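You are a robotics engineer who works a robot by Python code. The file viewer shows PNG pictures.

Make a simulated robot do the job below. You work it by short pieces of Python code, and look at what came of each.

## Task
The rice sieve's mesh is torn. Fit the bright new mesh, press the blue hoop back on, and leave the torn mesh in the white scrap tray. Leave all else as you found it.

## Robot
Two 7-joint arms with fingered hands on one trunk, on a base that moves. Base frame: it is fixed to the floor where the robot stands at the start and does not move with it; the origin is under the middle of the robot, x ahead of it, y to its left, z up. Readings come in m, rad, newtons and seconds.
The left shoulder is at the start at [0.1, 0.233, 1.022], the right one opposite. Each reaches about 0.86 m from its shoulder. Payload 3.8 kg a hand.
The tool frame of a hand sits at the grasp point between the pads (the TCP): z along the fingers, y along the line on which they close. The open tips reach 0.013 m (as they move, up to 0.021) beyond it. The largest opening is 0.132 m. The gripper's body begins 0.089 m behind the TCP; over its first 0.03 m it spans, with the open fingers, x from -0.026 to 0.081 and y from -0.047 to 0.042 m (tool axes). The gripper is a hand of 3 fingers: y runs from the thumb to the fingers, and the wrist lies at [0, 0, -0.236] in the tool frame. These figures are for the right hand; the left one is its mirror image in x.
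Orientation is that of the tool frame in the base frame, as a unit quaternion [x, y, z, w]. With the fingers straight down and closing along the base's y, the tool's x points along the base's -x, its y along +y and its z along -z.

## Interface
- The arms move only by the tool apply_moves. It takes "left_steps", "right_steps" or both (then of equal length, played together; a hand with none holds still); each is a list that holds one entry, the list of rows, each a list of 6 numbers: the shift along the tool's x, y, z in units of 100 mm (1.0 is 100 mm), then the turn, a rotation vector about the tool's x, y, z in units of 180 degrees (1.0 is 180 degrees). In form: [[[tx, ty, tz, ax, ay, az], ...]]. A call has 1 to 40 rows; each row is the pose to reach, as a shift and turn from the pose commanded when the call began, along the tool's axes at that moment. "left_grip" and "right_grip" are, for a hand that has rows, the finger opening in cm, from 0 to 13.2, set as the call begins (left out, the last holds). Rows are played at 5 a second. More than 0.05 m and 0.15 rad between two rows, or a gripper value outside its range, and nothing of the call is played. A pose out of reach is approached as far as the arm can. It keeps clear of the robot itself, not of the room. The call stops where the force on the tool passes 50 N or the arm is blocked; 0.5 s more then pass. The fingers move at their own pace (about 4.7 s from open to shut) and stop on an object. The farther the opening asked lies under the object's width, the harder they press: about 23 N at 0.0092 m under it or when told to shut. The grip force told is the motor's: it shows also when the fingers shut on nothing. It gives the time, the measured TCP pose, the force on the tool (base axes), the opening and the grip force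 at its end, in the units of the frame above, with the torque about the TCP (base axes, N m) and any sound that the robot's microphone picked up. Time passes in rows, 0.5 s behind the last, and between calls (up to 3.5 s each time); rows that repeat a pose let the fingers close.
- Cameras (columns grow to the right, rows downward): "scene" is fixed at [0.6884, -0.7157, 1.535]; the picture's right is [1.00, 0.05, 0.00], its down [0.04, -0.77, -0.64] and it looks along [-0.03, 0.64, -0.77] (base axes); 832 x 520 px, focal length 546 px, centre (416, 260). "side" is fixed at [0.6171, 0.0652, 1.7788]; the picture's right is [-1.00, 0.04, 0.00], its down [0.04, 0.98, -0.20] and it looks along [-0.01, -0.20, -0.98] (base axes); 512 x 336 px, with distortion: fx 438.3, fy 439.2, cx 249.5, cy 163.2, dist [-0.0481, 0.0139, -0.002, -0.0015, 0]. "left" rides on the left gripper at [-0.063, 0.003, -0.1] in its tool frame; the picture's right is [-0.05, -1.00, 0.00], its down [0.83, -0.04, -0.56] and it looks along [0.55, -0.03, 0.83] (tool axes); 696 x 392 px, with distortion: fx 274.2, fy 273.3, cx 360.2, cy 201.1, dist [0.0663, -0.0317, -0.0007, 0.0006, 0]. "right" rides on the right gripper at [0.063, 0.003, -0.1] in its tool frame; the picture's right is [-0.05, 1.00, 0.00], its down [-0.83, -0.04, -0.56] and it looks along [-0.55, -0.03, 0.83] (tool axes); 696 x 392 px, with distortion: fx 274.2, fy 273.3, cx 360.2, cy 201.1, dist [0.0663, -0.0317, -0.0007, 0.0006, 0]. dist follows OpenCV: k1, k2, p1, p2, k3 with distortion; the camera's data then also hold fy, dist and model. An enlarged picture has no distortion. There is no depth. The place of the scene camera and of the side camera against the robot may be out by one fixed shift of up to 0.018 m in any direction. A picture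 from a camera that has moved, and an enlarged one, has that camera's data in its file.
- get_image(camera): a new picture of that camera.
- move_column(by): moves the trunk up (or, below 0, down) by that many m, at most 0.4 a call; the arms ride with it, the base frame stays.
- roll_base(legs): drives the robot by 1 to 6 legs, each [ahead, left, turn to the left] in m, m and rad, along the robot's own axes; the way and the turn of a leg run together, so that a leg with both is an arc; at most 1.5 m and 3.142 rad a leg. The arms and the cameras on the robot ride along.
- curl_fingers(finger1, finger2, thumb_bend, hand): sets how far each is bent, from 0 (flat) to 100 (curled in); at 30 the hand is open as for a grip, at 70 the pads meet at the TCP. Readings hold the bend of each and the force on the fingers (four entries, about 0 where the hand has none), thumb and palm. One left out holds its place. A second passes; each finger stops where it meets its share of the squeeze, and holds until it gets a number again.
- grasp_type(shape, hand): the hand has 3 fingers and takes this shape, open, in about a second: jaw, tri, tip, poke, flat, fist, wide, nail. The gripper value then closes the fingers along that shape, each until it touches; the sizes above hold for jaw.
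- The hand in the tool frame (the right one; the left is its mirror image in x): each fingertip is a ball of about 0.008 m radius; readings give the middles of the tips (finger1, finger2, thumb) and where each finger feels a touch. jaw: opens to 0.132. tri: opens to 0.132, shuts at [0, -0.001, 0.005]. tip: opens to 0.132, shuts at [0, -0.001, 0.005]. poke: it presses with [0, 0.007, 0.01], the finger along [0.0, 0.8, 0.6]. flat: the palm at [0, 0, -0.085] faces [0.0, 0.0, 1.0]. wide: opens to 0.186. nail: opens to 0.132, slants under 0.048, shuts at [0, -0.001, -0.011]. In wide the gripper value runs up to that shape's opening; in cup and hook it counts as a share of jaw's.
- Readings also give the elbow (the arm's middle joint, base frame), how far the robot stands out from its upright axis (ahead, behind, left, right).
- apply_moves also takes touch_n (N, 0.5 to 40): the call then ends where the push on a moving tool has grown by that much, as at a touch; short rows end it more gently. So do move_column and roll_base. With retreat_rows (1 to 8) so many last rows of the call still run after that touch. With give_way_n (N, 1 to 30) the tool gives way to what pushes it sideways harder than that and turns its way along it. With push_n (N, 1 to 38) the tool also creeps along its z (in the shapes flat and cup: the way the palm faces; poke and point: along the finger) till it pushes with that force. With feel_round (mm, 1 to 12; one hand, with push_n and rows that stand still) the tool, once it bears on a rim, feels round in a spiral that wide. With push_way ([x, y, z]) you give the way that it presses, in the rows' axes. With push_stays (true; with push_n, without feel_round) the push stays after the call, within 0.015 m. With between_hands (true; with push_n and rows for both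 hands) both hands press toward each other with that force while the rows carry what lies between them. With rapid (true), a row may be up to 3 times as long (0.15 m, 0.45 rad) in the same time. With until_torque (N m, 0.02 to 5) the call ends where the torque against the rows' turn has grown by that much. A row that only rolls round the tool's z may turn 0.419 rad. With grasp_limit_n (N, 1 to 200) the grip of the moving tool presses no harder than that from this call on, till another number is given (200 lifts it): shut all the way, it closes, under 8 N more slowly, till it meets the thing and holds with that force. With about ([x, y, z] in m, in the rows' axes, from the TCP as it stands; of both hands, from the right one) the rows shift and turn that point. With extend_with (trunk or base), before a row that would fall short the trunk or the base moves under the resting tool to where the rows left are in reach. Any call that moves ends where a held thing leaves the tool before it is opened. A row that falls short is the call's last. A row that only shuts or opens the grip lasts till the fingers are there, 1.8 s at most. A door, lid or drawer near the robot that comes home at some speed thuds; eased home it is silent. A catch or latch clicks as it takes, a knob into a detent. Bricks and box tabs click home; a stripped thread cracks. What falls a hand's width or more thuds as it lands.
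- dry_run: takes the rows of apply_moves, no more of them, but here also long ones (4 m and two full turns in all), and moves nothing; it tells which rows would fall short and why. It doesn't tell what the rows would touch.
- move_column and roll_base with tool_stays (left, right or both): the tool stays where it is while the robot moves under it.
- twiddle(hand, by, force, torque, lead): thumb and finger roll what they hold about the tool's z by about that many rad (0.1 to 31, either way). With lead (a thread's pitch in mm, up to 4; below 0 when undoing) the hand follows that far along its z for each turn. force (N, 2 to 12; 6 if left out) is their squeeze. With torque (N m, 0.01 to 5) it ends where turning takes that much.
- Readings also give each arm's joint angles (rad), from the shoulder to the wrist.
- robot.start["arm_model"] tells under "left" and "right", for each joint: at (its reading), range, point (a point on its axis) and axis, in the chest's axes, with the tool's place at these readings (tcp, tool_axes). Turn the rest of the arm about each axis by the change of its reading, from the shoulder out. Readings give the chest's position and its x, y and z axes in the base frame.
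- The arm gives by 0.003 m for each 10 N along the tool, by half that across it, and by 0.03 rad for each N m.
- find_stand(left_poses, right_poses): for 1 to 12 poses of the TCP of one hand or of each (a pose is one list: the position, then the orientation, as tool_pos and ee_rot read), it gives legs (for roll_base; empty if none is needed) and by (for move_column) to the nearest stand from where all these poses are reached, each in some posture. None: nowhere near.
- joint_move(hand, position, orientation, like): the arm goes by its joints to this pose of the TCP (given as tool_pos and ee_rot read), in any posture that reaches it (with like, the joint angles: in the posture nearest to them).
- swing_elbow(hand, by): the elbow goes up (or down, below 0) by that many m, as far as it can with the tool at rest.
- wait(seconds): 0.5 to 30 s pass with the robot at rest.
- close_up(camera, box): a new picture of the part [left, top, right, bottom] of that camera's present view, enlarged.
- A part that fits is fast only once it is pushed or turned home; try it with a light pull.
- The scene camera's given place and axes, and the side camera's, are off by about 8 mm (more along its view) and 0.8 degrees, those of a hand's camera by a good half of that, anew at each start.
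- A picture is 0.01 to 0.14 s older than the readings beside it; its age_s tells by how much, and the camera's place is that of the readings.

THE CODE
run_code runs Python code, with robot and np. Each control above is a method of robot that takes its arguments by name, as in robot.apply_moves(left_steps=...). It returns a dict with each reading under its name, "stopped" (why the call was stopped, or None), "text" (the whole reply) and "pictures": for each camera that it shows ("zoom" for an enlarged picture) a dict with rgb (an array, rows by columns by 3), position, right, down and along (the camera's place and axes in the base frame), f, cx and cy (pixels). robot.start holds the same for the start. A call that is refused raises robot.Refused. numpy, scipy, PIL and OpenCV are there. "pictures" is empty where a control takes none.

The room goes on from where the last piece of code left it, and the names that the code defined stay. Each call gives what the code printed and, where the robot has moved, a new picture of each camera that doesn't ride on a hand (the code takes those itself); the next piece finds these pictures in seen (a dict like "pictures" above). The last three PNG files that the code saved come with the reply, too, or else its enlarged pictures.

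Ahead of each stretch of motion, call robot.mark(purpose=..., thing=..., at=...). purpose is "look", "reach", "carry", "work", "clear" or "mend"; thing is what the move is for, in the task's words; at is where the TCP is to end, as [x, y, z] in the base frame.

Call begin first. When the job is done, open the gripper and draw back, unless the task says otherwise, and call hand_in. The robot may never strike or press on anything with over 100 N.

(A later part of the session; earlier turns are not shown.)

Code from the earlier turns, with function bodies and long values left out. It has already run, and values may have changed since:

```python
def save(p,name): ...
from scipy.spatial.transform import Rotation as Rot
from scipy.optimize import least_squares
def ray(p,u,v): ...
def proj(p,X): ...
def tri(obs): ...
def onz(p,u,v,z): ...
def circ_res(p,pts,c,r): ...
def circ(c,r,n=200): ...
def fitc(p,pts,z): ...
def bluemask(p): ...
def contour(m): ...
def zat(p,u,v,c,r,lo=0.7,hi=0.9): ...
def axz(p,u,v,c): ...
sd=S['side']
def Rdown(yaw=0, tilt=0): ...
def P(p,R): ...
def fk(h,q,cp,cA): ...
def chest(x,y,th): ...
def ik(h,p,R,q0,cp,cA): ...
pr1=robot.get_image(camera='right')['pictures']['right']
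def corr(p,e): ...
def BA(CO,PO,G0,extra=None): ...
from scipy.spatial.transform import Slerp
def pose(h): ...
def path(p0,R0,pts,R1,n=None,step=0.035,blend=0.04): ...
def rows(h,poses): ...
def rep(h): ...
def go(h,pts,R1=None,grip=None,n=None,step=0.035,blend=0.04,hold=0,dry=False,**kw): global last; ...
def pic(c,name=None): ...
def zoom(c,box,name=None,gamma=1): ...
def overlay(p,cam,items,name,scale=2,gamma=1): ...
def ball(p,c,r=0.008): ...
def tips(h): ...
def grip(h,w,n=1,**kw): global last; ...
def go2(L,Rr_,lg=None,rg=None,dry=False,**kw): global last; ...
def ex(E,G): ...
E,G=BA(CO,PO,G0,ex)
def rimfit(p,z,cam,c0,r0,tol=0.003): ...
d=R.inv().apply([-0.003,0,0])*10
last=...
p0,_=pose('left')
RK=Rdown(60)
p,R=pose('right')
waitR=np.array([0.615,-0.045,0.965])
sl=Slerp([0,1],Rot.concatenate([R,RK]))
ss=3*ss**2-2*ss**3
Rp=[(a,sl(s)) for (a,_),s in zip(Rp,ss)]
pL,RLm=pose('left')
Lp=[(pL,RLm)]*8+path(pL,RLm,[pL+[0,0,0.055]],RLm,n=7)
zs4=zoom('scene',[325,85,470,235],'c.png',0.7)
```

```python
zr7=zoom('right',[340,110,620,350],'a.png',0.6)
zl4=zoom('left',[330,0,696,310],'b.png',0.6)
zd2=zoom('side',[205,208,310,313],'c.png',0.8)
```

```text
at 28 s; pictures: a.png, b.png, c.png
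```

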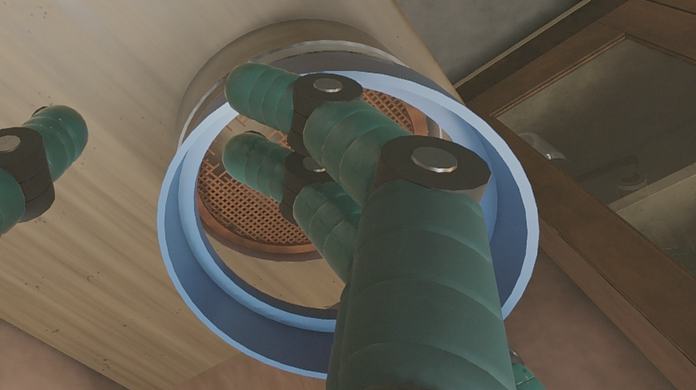

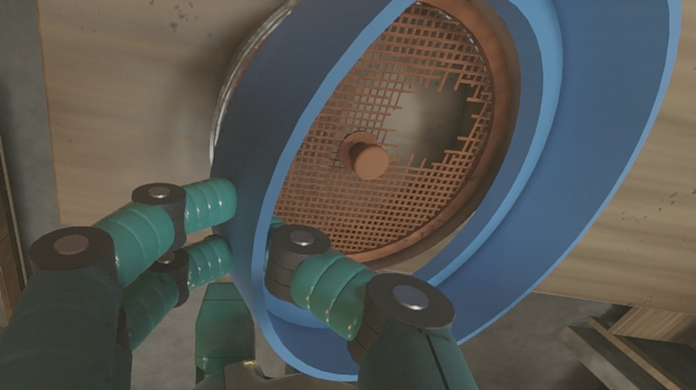

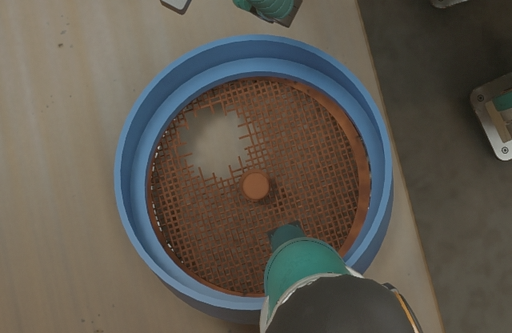

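```python
def circ3(c,n,r,N=200):
    n=n/np.linalg.norm(n); a=np.cross(n,[1,0,0]); a/=np.linalg.norm(a); b=np.cross(n,a); t=np.linspace(0,2*np.pi,N)[:,None]
    return c+r*(np.cos(t)*a+np.sin(t)*b)
def fit3(obs,c0,r,n0=(0,0)):
    def f(x):
        n=np.array([x[3],x[4],1]); X=circ3(x[:3],n,r,3000); out=[]
        for cam,p,pts in obs:
            q=corr(p,E[cam]); U=proj(q,X); D=(X-q['position'])@q['along']
            for uv in pts:
                d=np.linalg.norm(U-uv,axis=1); d[D<0.01]=1e9; i=min(np.argmin(d),2998); t=U[i+1]-U[i]; t/=np.linalg.norm(t); w=np.array(uv)-U[i]
                out.append((t[0]*w[1]-t[1]*w[0])/q['f']*D[i]*1000)
        return np.array(out)
    s=least_squares(f,np.r_[c0,n0],diff_step=None,x_scale=[.01,.01,.01,.1,.1],loss='soft_l1')
    n=np.array([s.x[3],s.x[4],1]); n/=np.linalg.norm(n); print('res',s.fun.round(1)); print('c',s.x[:3],'n',n,'tilt',np.degrees(np.arccos(n[2])))
    return s.x[:3],n
obs=[('right',zr7,[(157,218),(539,230),(326,380),(350,70),(503,320)]),('left',zl4,[(251,285),(386,0),(681,25),(457,345),(345,381)]),('side',zd2,[(114,172),(254,35),(392,170),(255,310)]),('scene',zs4,[(248,205),(430,349)])]
hc,hn=fit3(obs,[0.6,0.08,0.9],0.0867,(0.08,-0.25))
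bot=circ3(hc-hn*0.047,hn,0.0867); print('lowest',bot[np.argmin(bot[:,2])])
p,R=pose('left'); print('in tool',R.inv().apply(hc-p),R.inv().apply(hn))
print('knob',tri([(corr(zd2,E['side']),256,185),(corr(zl4,E['left']),374,165),(corr(zs4,E['scene']),411,276)]))
```

```text
res [ 1.2 -0.2  0.8  1.2 -0.2  0.8  1.8 -0.  -0.1  0.9  0.1  0.3  1.   0.2
 -0.1  0.5]
c [0.598  0.0808 0.9016] n [ 0.107  -0.2919  0.9504] tilt 18.112781125989326
lowest [0.621 0.017 0.83 ]
in tool [-0.0024 -0.0863  0.0178] [-0.0224 -0.308  -0.9511]
knob (array([0.5945, 0.0943, 0.8421]), [0.0008, 0.0004, 0.0004])
at 28 s; pictures: none, as the robot has not moved
```

```python
def level(n):
    ax=np.cross(n,[0,0,1]); return Rot.from_rotvec(ax/np.linalg.norm(ax)*np.arccos(n[2]))
p,R=pose('left'); RH=level(hn)*R
robot.mark(purpose='carry',thing='blue hoop',at=list(map(float,p+[0,0,0.008])))
go('left',[p+[0,0.003,0.008]],RH,n=8)
pl9=pic('left','b.png'); zr8=zoom('right',[340,110,680,392],'a.png',0.6); zd3=zoom('side',[195,205,320,325],'c.png',0.8)
```

```text
t 29.5 stopped None
  left tool_pos [0.5706, 0.164, 0.9265]
  left ee_rot [-0.152, 0.976, -0.153, 0.033]
  left contact_force [-0.6, 0.6, -2.5]
  left torque [0.15, 0.07, 0.0]
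  left gripper_width 0.0
  left finger_force 23.3
  left finger forces [12.2, 11.6, 0.0, 0.0, 23.7, 0.0]
  left fingertips [[-0.0113, 0.0066, 0.0057], [0.0119, 0.0063, 0.0052], [0.0, -0.0086, 0.0036]]
  > left_touch: [[-0.0097, 0.0032, 0.0069], [0.0105, 0.0012, 0.0066], [0.0002, -0.0032, 0.0018]]
  > left joints allow a turn about the tool's z of: [2.793, -3.316]
at 30 s; pictures: scene, side, b.png, a.png, c.png
```

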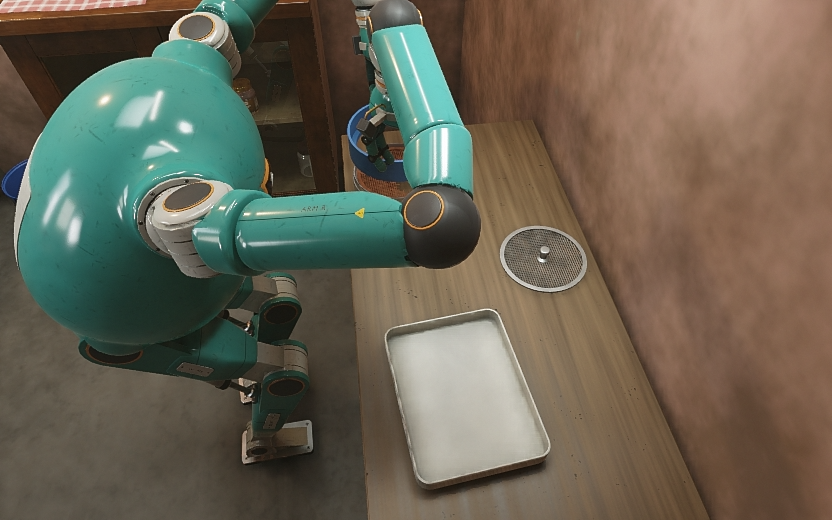

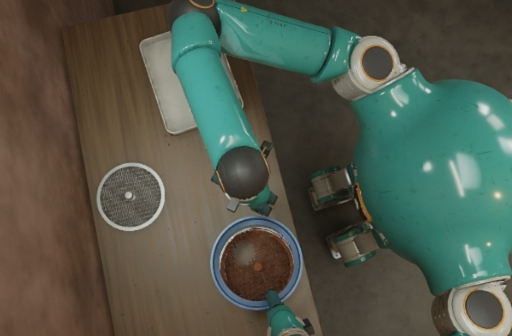

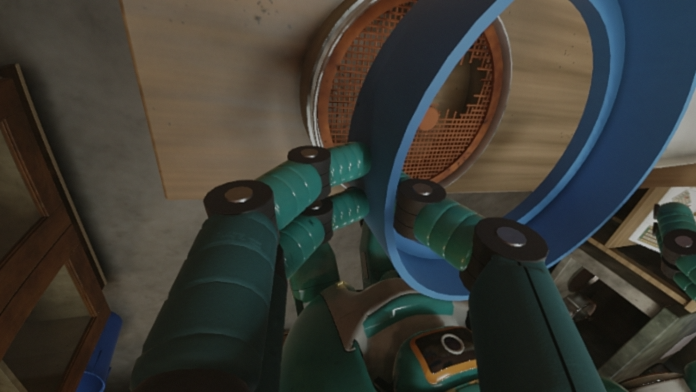

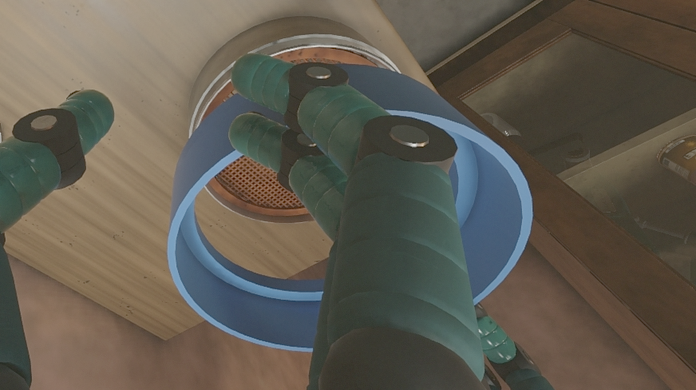

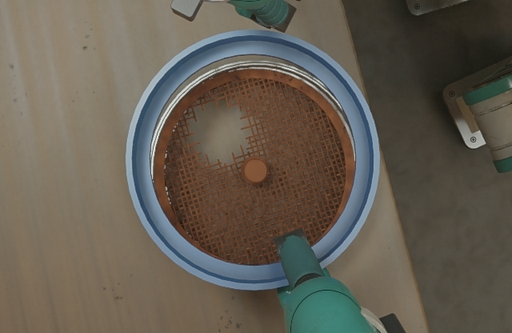

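```python
pL,RH=pose('left'); hoopT=np.array([-0.0024,-0.0863,0.0178])
off=RH.apply(hoopT); park=np.array([0.778-off[0],0.212-off[1],0.822]); print(park,off)
Lp=path(pL,RH,[[park[0],park[1],0.915],park],RH,n=16,blend=0.04)
p,R=pose('right'); K=np.array([0.5945,0.0943,0.8421])
Rp=[(p,R)]*6+path(p,R,[[K[0],K[1]-0.005,0.93],[K[0],K[1],0.878]],RK,n=10,blend=0.05)
print([round(float(np.linalg.norm((a[0]+off-b[0])[:2])),3) for a,b in zip(Lp,Rp)])
print([(round(float(np.linalg.norm((a[0]+off-K)[:2])),3),round(float(a[0][2]-0.04),3)) for a in Lp])
go2(Lp,Rp,dry=True)
```

```text
[0.749  0.2947 0.822 ] [ 0.029  -0.0827  0.0097]
[0.13, 0.135, 0.144, 0.156, 0.173, 0.192, 0.211, 0.224, 0.235, 0.243, 0.242, 0.23, 0.221, 0.219, 0.218, 0.218]
[(0.013, 0.886), (0.016, 0.886), (0.028, 0.885), (0.045, 0.884), (0.067, 0.883), (0.092, 0.882), (0.119, 0.88), (0.147, 0.879), (0.175, 0.877), (0.201, 0.871), (0.216, 0.851), (0.218, 0.829), (0.218, 0.81), (0.218, 0.795), (0.218, 0.785), (0.218, 0.782)]
every row is in reach
left fingertips at the last pose, as now bent (base frame): [[0.759, 0.303, 0.817], [0.736, 0.295, 0.816], [0.751, 0.286, 0.822]]
right fingertips at the last pose, as now bent (base frame): [[0.564, 0.098, 0.873], [0.576, 0.119, 0.873], [0.619, 0.08, 0.874]]
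at 30 s; pictures: scene, side
```

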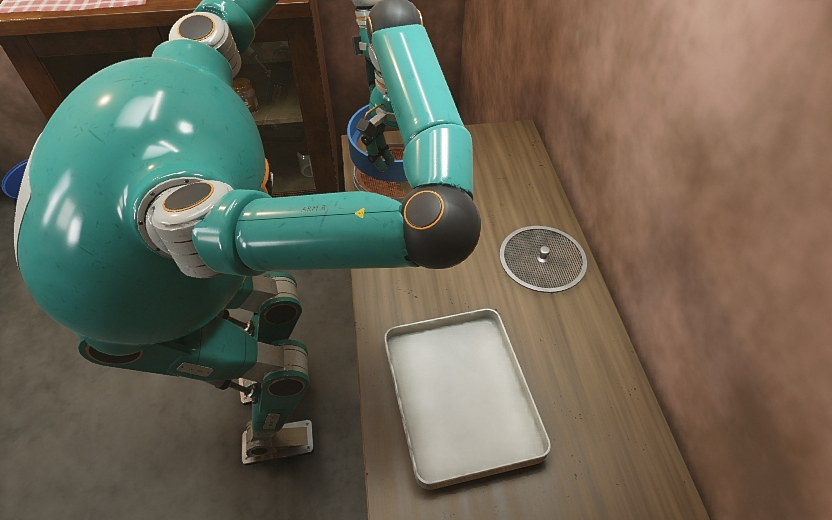

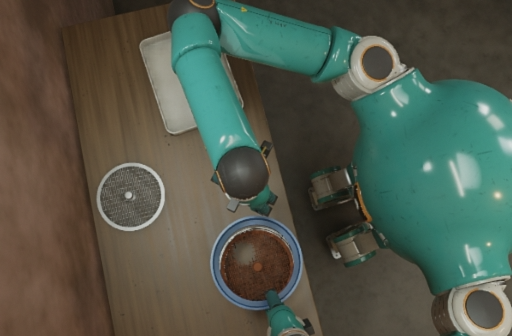

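```python
robot.mark(purpose='carry',thing='blue hoop',at=list(map(float,park)))
go2(Lp,Rp,rg=3.2)
pl10=pic('left','c.png'); pr7=pic('right','a.png'); zr9=zoom('right',[190,20,530,240],'b.png',0.7)
```

```text
t 33.1 stopped None
  left tool_pos [0.7501, 0.2957, 0.8224]
  left ee_rot [-0.15, 0.976, -0.153, 0.036]
  left contact_force [0.5, -0.1, -1.9]
  left torque [0.13, 0.05, -0.01]
  left gripper_width 0.0
  left finger_force 22.9
  left finger forces [12.6, 11.1, 0.0, 0.0, 23.8, 0.0]
  left fingertips [[-0.0113, 0.0066, 0.0057], [0.0118, 0.007, 0.0041], [0.0, -0.0086, 0.0036]]
  > left_touch: [[-0.0103, 0.0036, 0.0074], [0.0112, 0.0021, 0.0062], [0.0003, -0.0033, 0.002]]
  > left joints allow a turn about the tool's z of: [2.094, -4.014]
  > right joints allow a turn about the tool's z of: [4.014, -2.269]
t 33.1 stopped None
  right tool_pos [0.5942, 0.0946, 0.8779]
  right ee_rot [-0.499, 0.867, -0.002, 0.0]
  right contact_force [-0.2, 0.1, -0.2]
  right torque [-0.01, -0.02, -0.03]
  right gripper_width 0.0321
  right finger_force 0.0
  right finger forces [0.0, 0.0, 0.0, 0.0, 0.0, 0.0]
  right fingertips [[0.0123, 0.0239, 0.005], [-0.012, 0.0232, 0.0052], [-0.0004, -0.0244, 0.003]]
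  > left_touch: [[-0.0103, 0.0036, 0.0074], [0.0112, 0.0021, 0.0062], [0.0003, -0.0033, 0.002]]
  > left joints allow a turn about the tool's z of: [2.094, -4.014]
  > right joints allow a turn about the tool's z of: [4.014, -2.269]
at 33 s; pictures: scene, side, c.png, a.png, b.png
```

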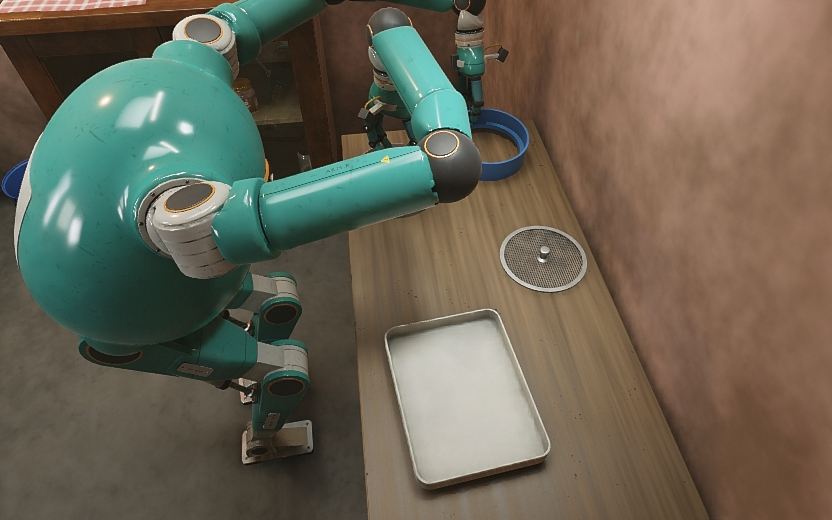

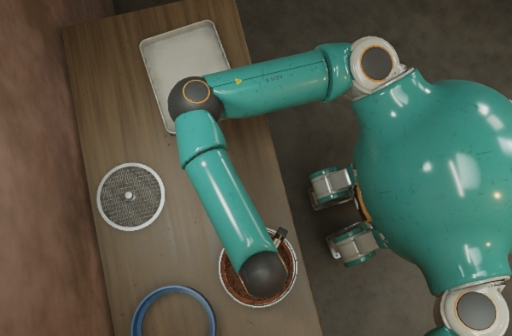

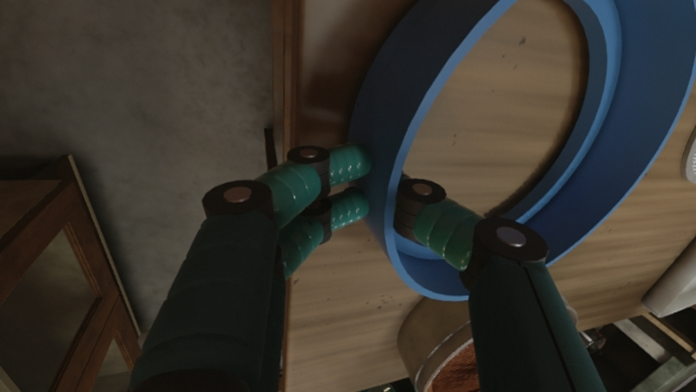

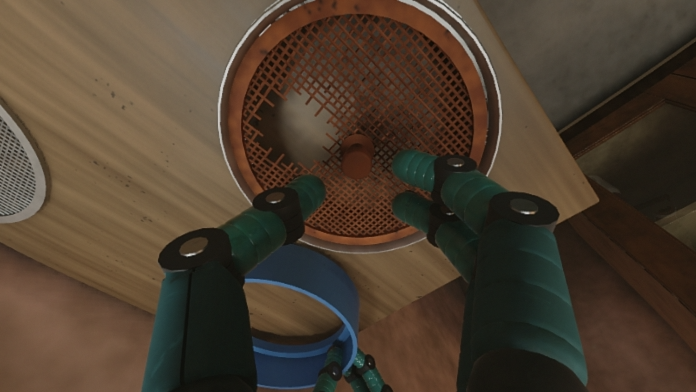

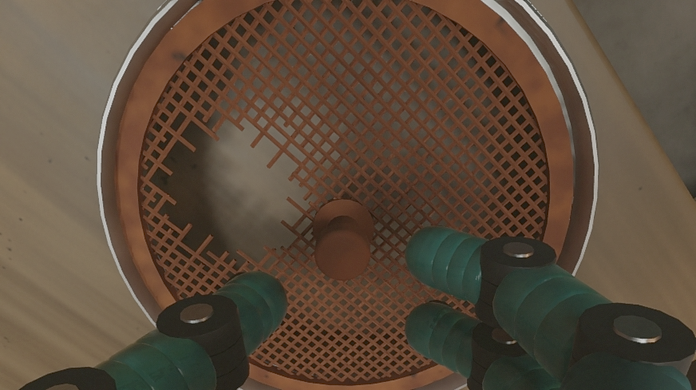

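```python
zr10=zoom('right',[205,0,515,265],'a.png',0.7)
zr11=zoom('right',[400,0,520,110],'b.png',0.7)
zd4=zoom('side',[210,220,306,314],'c.png',0.8)
q=corr(zr9,E['right']); print('knob',onz(q,343,255,0.8423),'flange',onz(q,343.5,226,0.8225))
```

```text
knob [0.5941 0.0943 0.8423] flange [0.5935 0.0929 0.8225]
at 33 s; pictures: a.png, b.png, c.png
```

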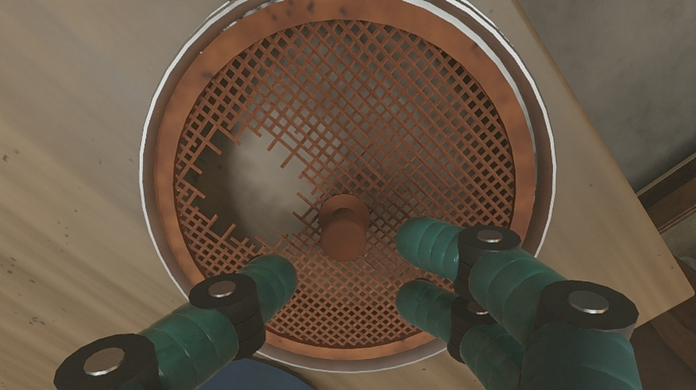

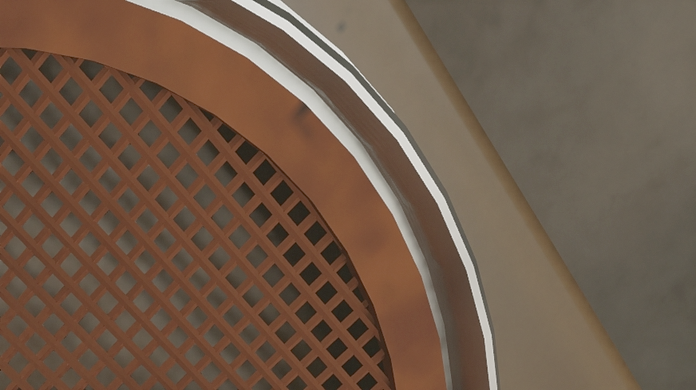

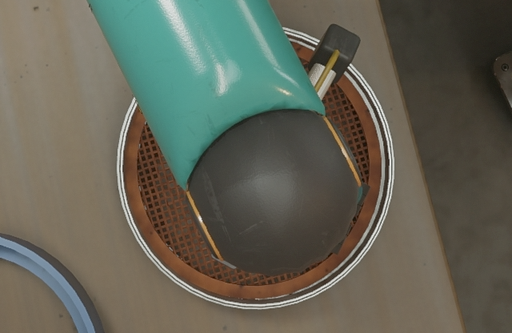

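```python
q=corr(zr10,E['right'])
for z in (0.820,0.8225,0.825): print('mesh',z,fitc(q,[(153,165),(535,170),(350,360),(275,0),(400,0)],z))
def bright_ring(p,cam,c,z,r0,r1,th):
    g=p['rgb'].min(2); vs,us=np.where(g>th); q=corr(p,E[cam])
    X=np.array([onz(q,u,v,z) for u,v in zip(us,vs)]); rr=np.hypot(*(X[:,:2]-c[:2]).T); k=(rr>r0)&(rr<r1)
    return np.c_[us[k],vs[k]],X[k],rr[k]
for z in (0.826,0.828,0.830,0.832): print('rim',z,fitc(q,[(139,172),(556,172),(350,373),(222,0)],z),'inner',fitc(q,[(143,172),(552,172),(350,371),(230,0)],z)[1], fitc(corr(zd4,E['side']),[(116,170),(394.5,170),(255,309),(290,29)],z))
pG=np.array([0.5941,0.0941,0.8405])+RK.apply([0,0.001,0])
robot.mark(purpose='reach',thing='torn mesh',at=list(map(float,pG)))
go('right',[pG],RK,n=5)
pr8=zoom('right',[250,90,470,250],'b.png',0.6)
```

```text
mesh 0.82 (array([0.5955, 0.0952]), np.float64(0.07870417481749455), np.float64(0.0002684905577980401))
mesh 0.8225 (array([0.5949, 0.0944]), np.float64(0.07749374004331472), np.float64(0.0002643612939000037))
mesh 0.825 (array([0.5942, 0.0935]), np.float64(0.07628330526913303), np.float64(0.0002602320300019834))
rim 0.826 (array([0.5937, 0.0949]), np.float64(0.08309842306342267), np.float64(0.0007362281021909529)) inner 0.08171496064230377 (array([0.5927, 0.0948]), np.float64(0.08427923757427457), np.float64(0.00022350365032063966))
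rim 0.828 (array([0.5932, 0.0942]), np.float64(0.08203682545245429), np.float64(0.0007268226530187552)) inner 0.08067103701776022 (array([0.5928, 0.0948]), np.float64(0.08410301615052335), np.float64(0.00022303632132471233))
rim 0.83 (array([0.5927, 0.0935]), np.float64(0.08097522784149098), np.float64(0.0007174172038465696)) inner 0.07962711339321965 (array([0.5928, 0.0947]), np.float64(0.08392679472677585), np.float64(0.0002225689923287835))
rim 0.832 (array([0.5922, 0.0928]), np.float64(0.07991363023052483), np.float64(0.0007080117546743914)) inner 0.07858318976867877 (array([0.5929, 0.0946]), np.float64(0.08375057330302989), np.float64(0.00022210166333287975))
t 34.6 stopped None
  right tool_pos [0.5927, 0.0953, 0.8411]
  right ee_rot [-0.499, 0.867, 0.0, -0.003]
  right contact_force [-0.5, 0.0, 0.0]
  right torque [-0.02, -0.03, -0.01]
  right gripper_width 0.0321
  right finger_force 0.1
  right finger forces [0.0, 0.0, 0.0, 0.0, 0.1, 0.1]
  right fingertips [[0.0123, 0.0239, 0.005], [-0.012, 0.0232, 0.0052], [-0.0004, -0.0244, 0.003]]
  > left_touch: [[-0.01, 0.003, 0.0076], [0.0104, 0.002, 0.0061], [0.0003, -0.0032, 0.0019]]
  > right joints allow a turn about the tool's z of: [3.665, -2.269]
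at 35 s; pictures: scene, side, b.png
```

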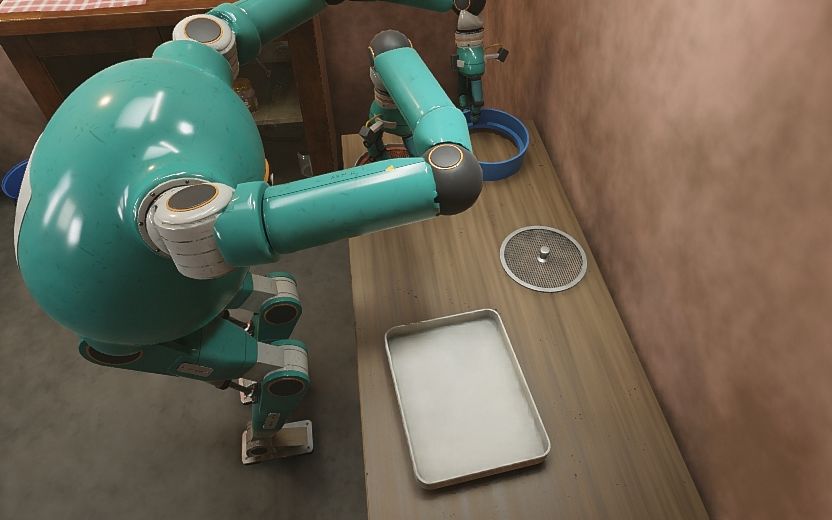

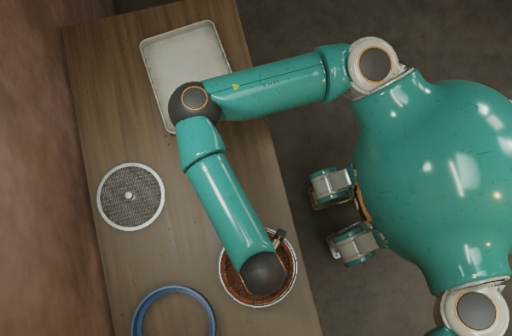

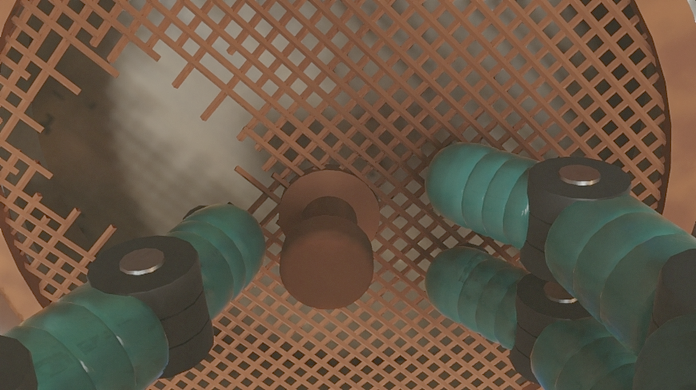

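```python
lastOpen=last
last=robot.apply_moves(right_steps=[[[0,-0.025,0.005,0,0,0]]*5],right_grip=0,grasp_limit_n=16); rep('right')
seatR=pose('right'); pr9=zoom('right',[250,90,470,250],'b.png',0.6); pr9f=pic('right','a.png')
```

```text
t 36.0 stopped None
  right tool_pos [0.5939, 0.0924, 0.8399]
  right ee_rot [-0.499, 0.867, 0.0, -0.003]
  right contact_force [-0.5, -0.2, -0.2]
  right torque [-0.01, 0.01, -0.01]
  right gripper_width 0.0098
  right finger_force 8.4
  right finger forces [0.4, 0.1, 0.1, 0.1, 0.2, 0.0]
  right fingertips [[0.0127, 0.0073, 0.0063], [-0.0123, 0.0123, 0.0053], [-0.0005, -0.0169, 0.004]]
  > left_mean force: [0.02, -0.06, -2.01]
  > left_touch: [[-0.0101, 0.0031, 0.0064], [0.0112, 0.0021, 0.0071], [-0.0001, -0.0029, 0.002]]
  > right_mean force: [0.21, -0.07, 0.03]
  > right_touch: [[0.0066, 0.0043, 0.0008], -, -]
  > right joints allow a turn about the tool's z of: [3.665, -2.269]
at 36 s; pictures: scene, side, b.png, a.png
```

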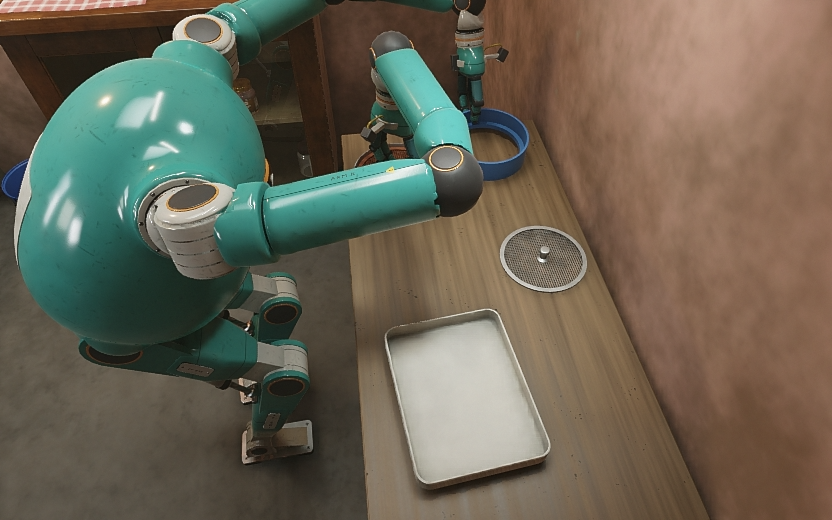

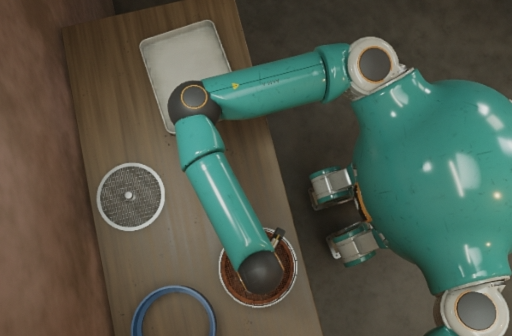

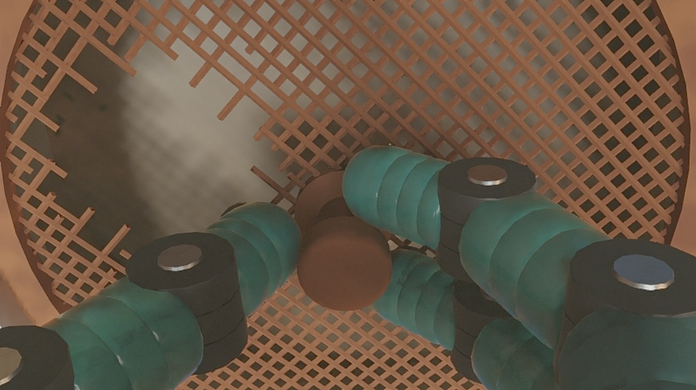

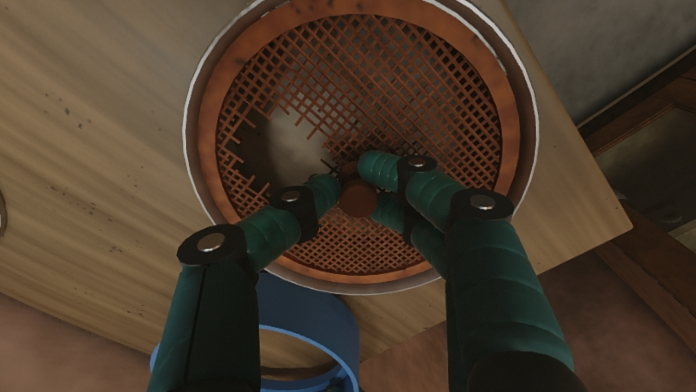

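```python
p,R=pose('right')
ps=[(p,R)]*2+path(p,R,[p+[0,0,0.04]],R,n=6)
robot.mark(purpose='carry',thing='torn mesh',at=[0.737,-0.35,0.803])
last=robot.apply_moves(right_steps=rows('right',ps)); rep('right')
pr10=zoom('right',[250,90,470,250],'b.png',0.6); pr10f=pic('right','a.png')
zt1=zoom('scene',[370,295,570,500],'c.png')
```

```text
t 38.0 stopped None
  right tool_pos [0.5943, 0.094, 0.8804]
  right ee_rot [-0.499, 0.867, 0.0, -0.003]
  right contact_force [-0.2, -0.9, -0.9]
  right torque [-0.01, 0.01, 0.0]
  right gripper_width 0.0039
  right finger_force 15.6
  right finger forces [5.6, 13.0, 0.0, 0.0, 16.2, 0.1]
  right fingertips [[0.0118, 0.0025, 0.0043], [-0.0118, 0.0079, 0.005], [-0.0006, -0.0113, 0.004]]
  > left_touch: [[-0.0101, 0.0032, 0.0064], [0.0115, 0.0019, 0.0075], [-0.0004, -0.0032, 0.0026]]
  > right_touch: [[0.0068, 0.0037, -0.0015], [-0.0077, 0.0073, 0.0048], [0.0012, -0.0077, 0.0024]]
  > right joints allow a turn about the tool's z of: [4.014, -2.269]
at 38 s; pictures: scene, side, b.png, a.png, c.png
```

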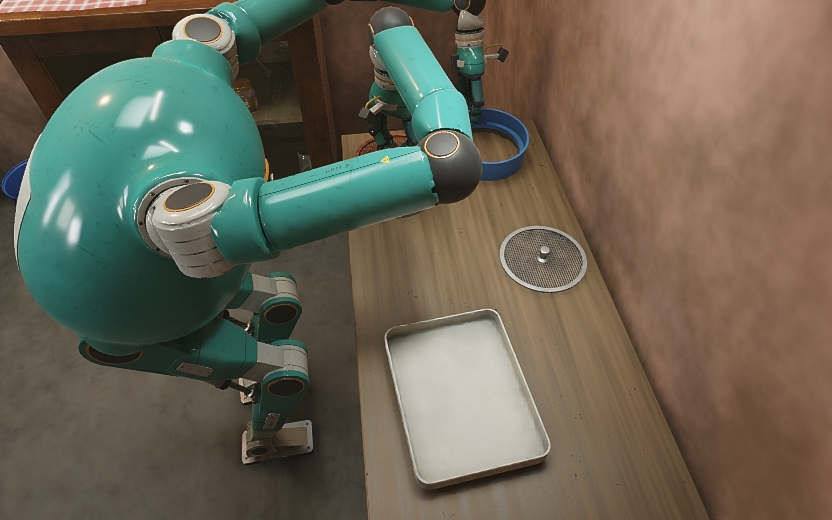

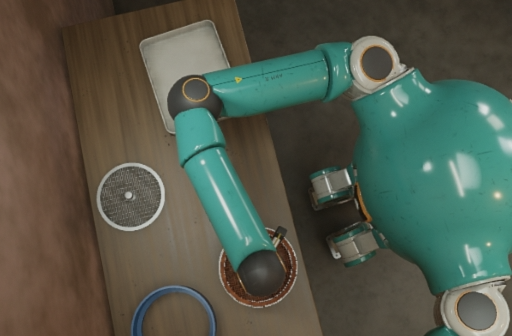

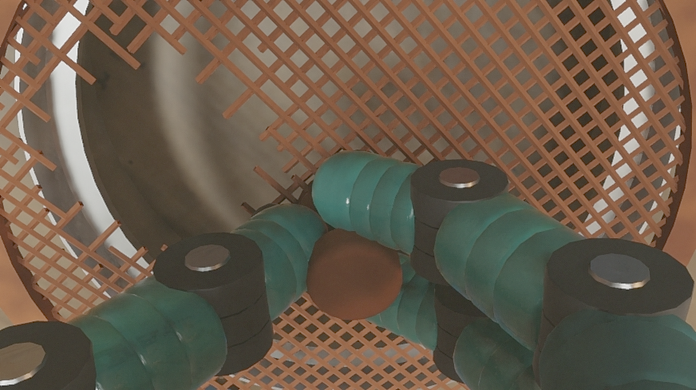

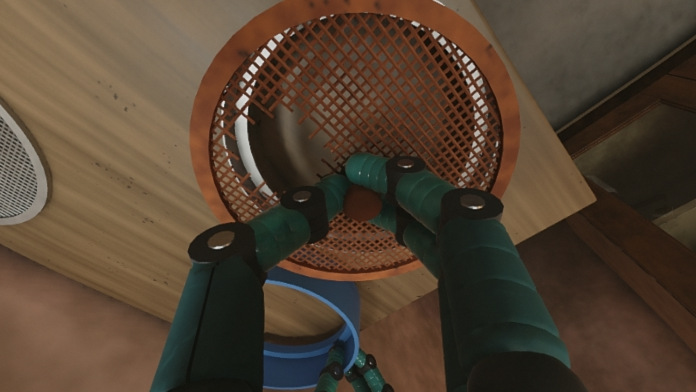

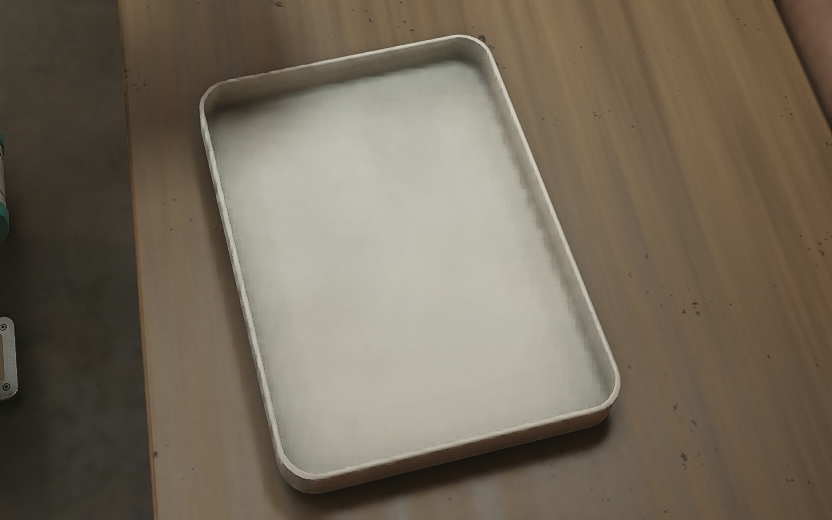

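```python
mc,mn=fit3([('right',pr10f,[(190,135),(520,130),(352,281),(288,0),(432,0)])],[0.594,0.094,0.862],0.0780)
p,R=pose('right'); mT=R.inv().apply(mc-p); print('mesh in tool',mT,R.inv().apply(mn))
qs=corr(zt1,E['scene']); qd=corr(sd,E['side'])
cs_=[(196,86),(482,32),(627,403),(283,483)]; cd_=[(245,110),(168,135),(137,41),(212,18)]
T=[tri([(qs,*a),(qd,*b)]) for a,b in zip(cs_,cd_)]
for t in T: print(t)
TC=np.mean([t[0] for t in T],0); print(TC, np.linalg.norm(T[0][0]-T[1][0]),np.linalg.norm(T[1][0]-T[2][0]))
print(onz(corr(pr1,E['right']),265,182,TC[2]),onz(corr(pr1,E['right']),62,188,TC[2]))
RT=Rdown(20)*(R.inv()*level(mn)*R)
pT=np.r_[TC[:2],0.787]-RT.apply(mT); print(pT)
go('right',[[0.66,-0.12,0.885],[pT[0],pT[1],0.87],pT+[0,0,0.022]],RT,n=20,dry=True)
```

```text
res [ 0. -0. -0. -0.  0.]
c [0.5948 0.0952 0.8613] n [-0.03    0.0865  0.9958] tilt 5.250570791570416
mesh in tool [-0.0014  0.0001  0.0191] [-0.0545  0.0723 -0.9959]
(array([ 0.6046, -0.2606,  0.8073]), [0.0009, 0.0009])
(array([ 0.7841, -0.2082,  0.8068]), [0.0007, 0.0007])
(array([ 0.8552, -0.4444,  0.8083]), [0.0027, 0.0027])
(array([ 0.674 , -0.4972,  0.8093]), [0.0018, 0.0018])
[ 0.7295 -0.3526  0.8079] 0.18703441720178343 0.2467289503423138
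[ 0.7818 -0.2026  0.8079] [ 0.8562 -0.4452  0.8079]
[ 0.7277 -0.3548  0.806 ]
every row is in reach
right fingertips at the last pose, as now bent (base frame): [[0.718, -0.357, 0.821], [0.738, -0.343, 0.822], [0.734, -0.366, 0.821]]
at 38 s; pictures: scene, side
```

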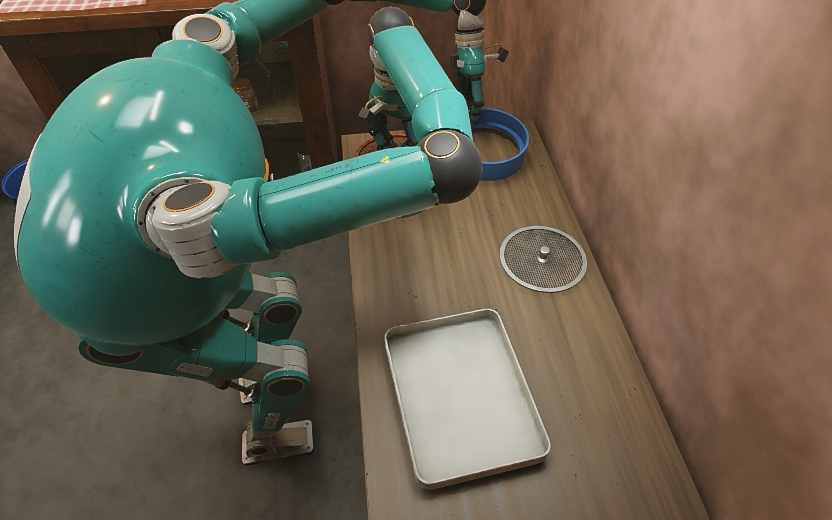

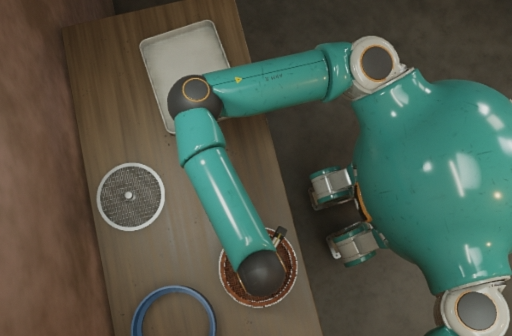

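```python
print('bias check'); fit3([('right',pr9f,[(197,138),(520,140),(352,284),(262,0),(440,0)])],[0.594,0.094,0.822],0.0780)
pT=np.r_[TC[:2]+[-0.003,0.010],0.787]-RT.apply(mT)
robot.mark(purpose='carry',thing='torn mesh',at=list(map(float,pT)))
go('right',[[pT[0],pT[1],0.885],pT+[0,0,0.026]],RT,n=20,blend=0.05)
pr11=pic('right','a.png'); zd5=zoom('side',[125,10,255,145],'c.png')
```

```text
bias check
res [ 0.  0. -0.  0. -0.]
c [0.5954 0.088  0.8203] n [ 0.0638 -0.0967  0.9933] tilt 6.654183303361845
t 42.3 stopped None
  right tool_pos [0.7276, -0.3444, 0.8291]
  right ee_rot [-0.174, 0.984, 0.039, 0.024]
  right contact_force [-0.4, -0.5, -1.3]
  right torque [-0.02, 0.01, 0.02]
  right gripper_width 0.0031
  right finger_force 16.0
  right finger forces [8.6, 12.3, 0.0, 0.1, 14.3, 0.0]
  right fingertips [[0.0118, 0.0025, 0.0043], [-0.0117, 0.0073, 0.0048], [-0.0006, -0.0113, 0.004]]
  > left_touch: [[-0.0104, 0.0028, 0.0069], [0.0105, 0.0024, 0.007], [0.0, -0.002, 0.0016]]
  > right_touch: [[0.0071, 0.003, 0.0036], [-0.0082, 0.0051, 0.0027], [0.0001, -0.0076, 0.0001]]
  > right joints allow a turn about the tool's z of: [4.189, -1.745]
at 42 s; pictures: scene, side, a.png, c.png
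```

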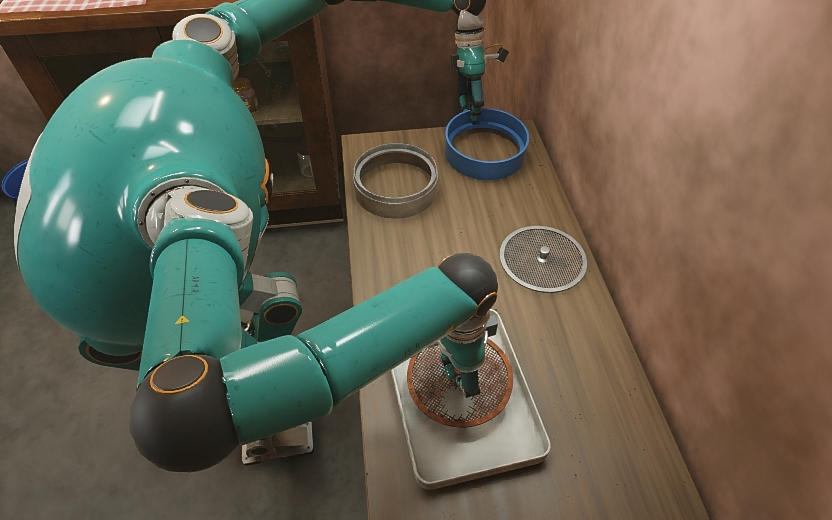

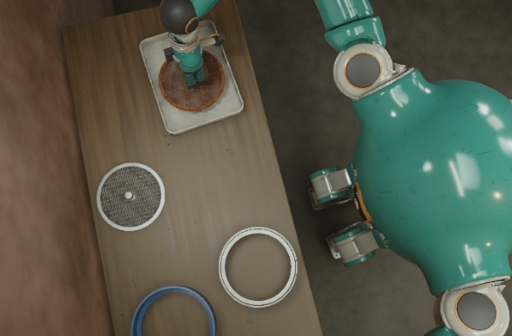

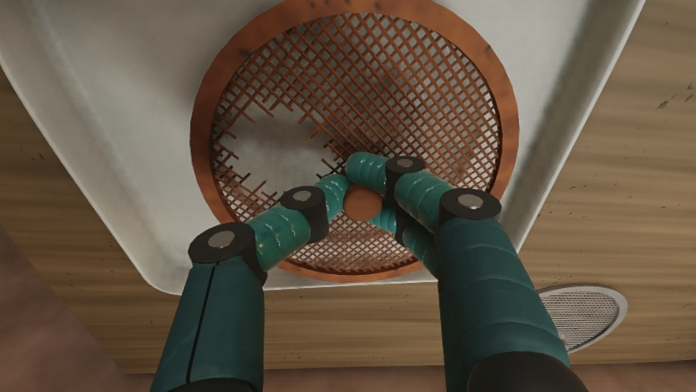

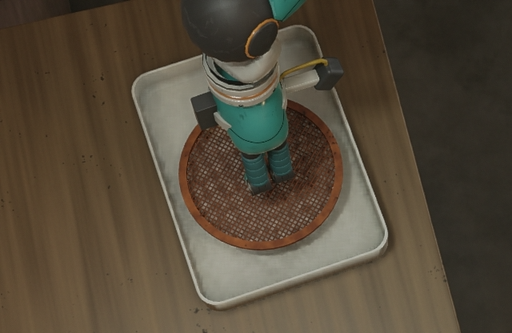

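```python
p,R=pose('right')
RT2=Slerp([0,1],Rot.concatenate([R,Rdown(20)]))(0.7)
go('right',[[p[0]+0.001,p[1],0.798]],RT2,n=7,touch_n=3)
zb1=zoom('scene',[340,130,450,230],'a.png',0.7); zb2=zoom('side',[210,220,306,314],'b.png'); zt2=zoom('scene',[370,295,570,500],'c.png')
```

```text
t 44.5 stopped stopped in row 7 (right hand): the force on the tool changed by as much as was asked; the commanded pose now lies on the row's line, as far along as the tool got
  right tool_pos [0.727, -0.3446, 0.8023]
  right ee_rot [-0.175, 0.984, 0.02, 0.009]
  right contact_force [0.1, 0.3, 1.1]
  right torque [0.06, -0.02, -0.01]
  right gripper_width 0.003
  right finger_force 15.9
  right finger forces [6.4, 16.2, 0.0, 0.0, 13.4, 0.0]
  right fingertips [[0.0118, 0.0025, 0.0043], [-0.0117, 0.0073, 0.0048], [0.0002, -0.012, 0.0033]]
  > left_touch: [[-0.0097, 0.0032, 0.0073], [0.0112, 0.0031, 0.0073], [-0.0004, -0.0021, 0.0022]]
  > right_touch: [[0.007, 0.0032, 0.0025], [-0.0082, 0.0059, 0.0064], [0.0, -0.0082, -0.0009]]
  > right joints allow a turn about the tool's z of: [4.014, -1.92]
  > stopped in row 7 (right hand): the force on the tool changed by as much as was asked; the commanded pose now lies on the row's line, as far along as the tool got
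at 45 s; pictures: scene, side, a.png, b.png, c.png
```

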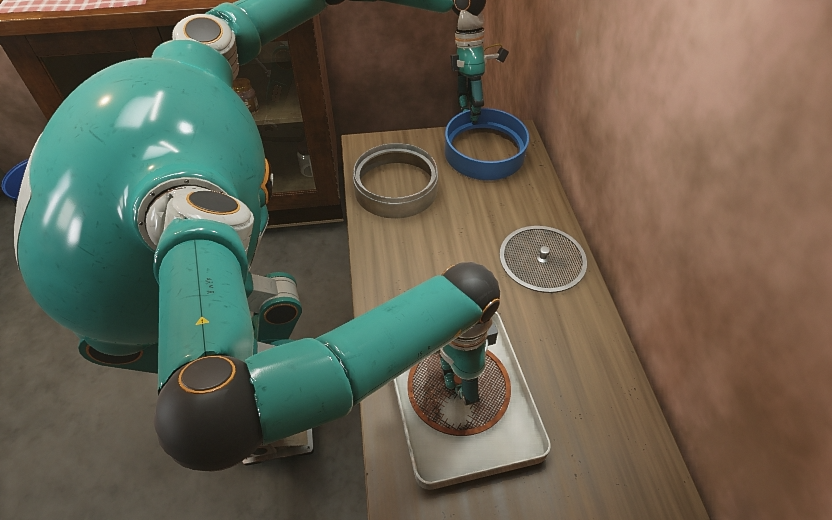

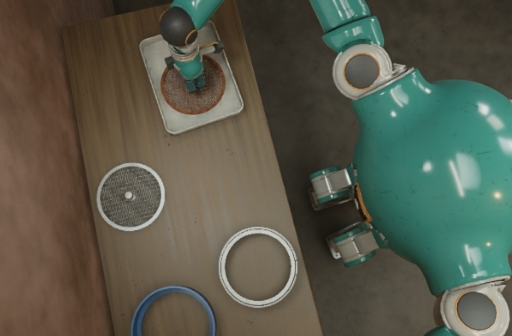

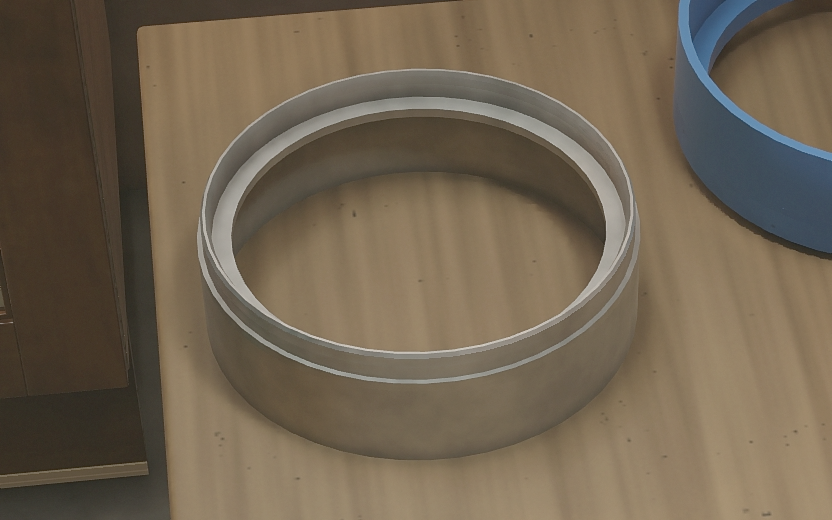

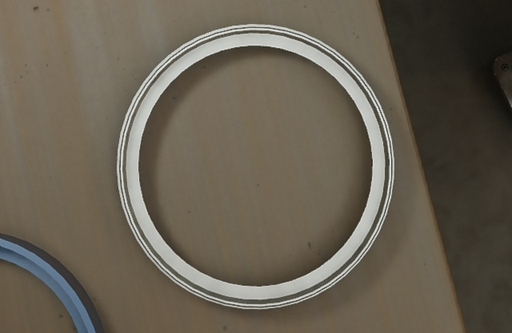

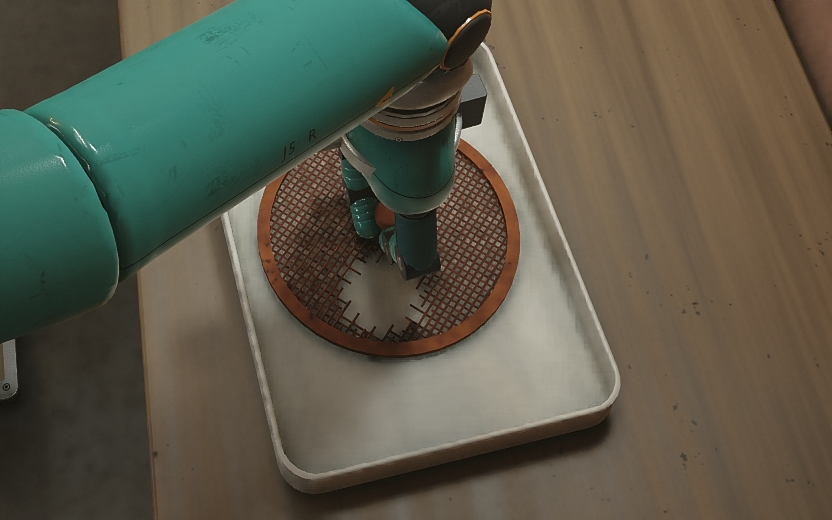

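```python
p,R=pose('right')
robot.mark(purpose='clear',thing='torn mesh',at=list(map(float,p)))
grip('right',3.4)
RN_=Rdown(40); N=np.array([0.876,-0.0736,0.802])
robot.mark(purpose='reach',thing='bright new mesh',at=[0.876,-0.0736,0.800])
p,R=pose('right')
go('right',[p+[0,0,0.065],[N[0],N[1],0.872],[N[0],N[1],0.826]],RN_,n=16,blend=0.035)
pr12=pic('right','a.png'); pr12z=zoom('right',[250,90,470,250],'b.png',0.8)
```

```text
t 46.0 stopped None
  right tool_pos [0.7271, -0.3448, 0.8023]
  right ee_rot [-0.176, 0.984, 0.015, 0.009]
  right contact_force [-0.6, 0.1, 1.1]
  right torque [-0.02, 0.03, -0.03]
  right gripper_width 0.0419
  right finger_force 0.1
  right finger forces [0.0, 0.0, 0.0, 0.0, 0.7, 0.1]
  right fingertips [[0.0117, 0.025, 0.0051], [-0.0115, 0.0253, 0.0058], [0.0006, -0.0336, 0.0037]]
  > left_mean force: [0.03, 0.0, -2.02]
  > left_touch: [[-0.0102, 0.0035, 0.0069], [0.0108, 0.0031, 0.0068], [-0.0007, -0.0028, 0.0026]]
  > right_mean force: [-0.31, 0.14, 0.5]
  > right_touch: [-, -, [0.0048, -0.0377, 0.0137]]
  > right joints allow a turn about the tool's z of: [4.014, -1.92]
t 49.9 stopped None
  right tool_pos [0.8753, -0.0736, 0.8232]
  right ee_rot [-0.339, 0.941, 0.001, -0.001]
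  right contact_force [-0.5, -0.5, -0.2]
  right torque [-0.01, 0.0, -0.01]
  right gripper_width 0.0353
  right finger_force 0.1
  right finger forces [0.0, 0.0, 0.0, 0.1, 0.1, 0.0]
  right fingertips [[0.0117, 0.025, 0.0051], [-0.0126, 0.025, 0.0053], [-0.0001, -0.0263, 0.0035]]
  > left_touch: [[-0.0099, 0.0022, 0.0063], [0.0117, 0.0032, 0.0067], [-0.0003, -0.0025, 0.002]]
  > right joints allow a turn about the tool's z of: [4.189, -1.745]
at 50 s; pictures: scene, side, a.png, b.png
```

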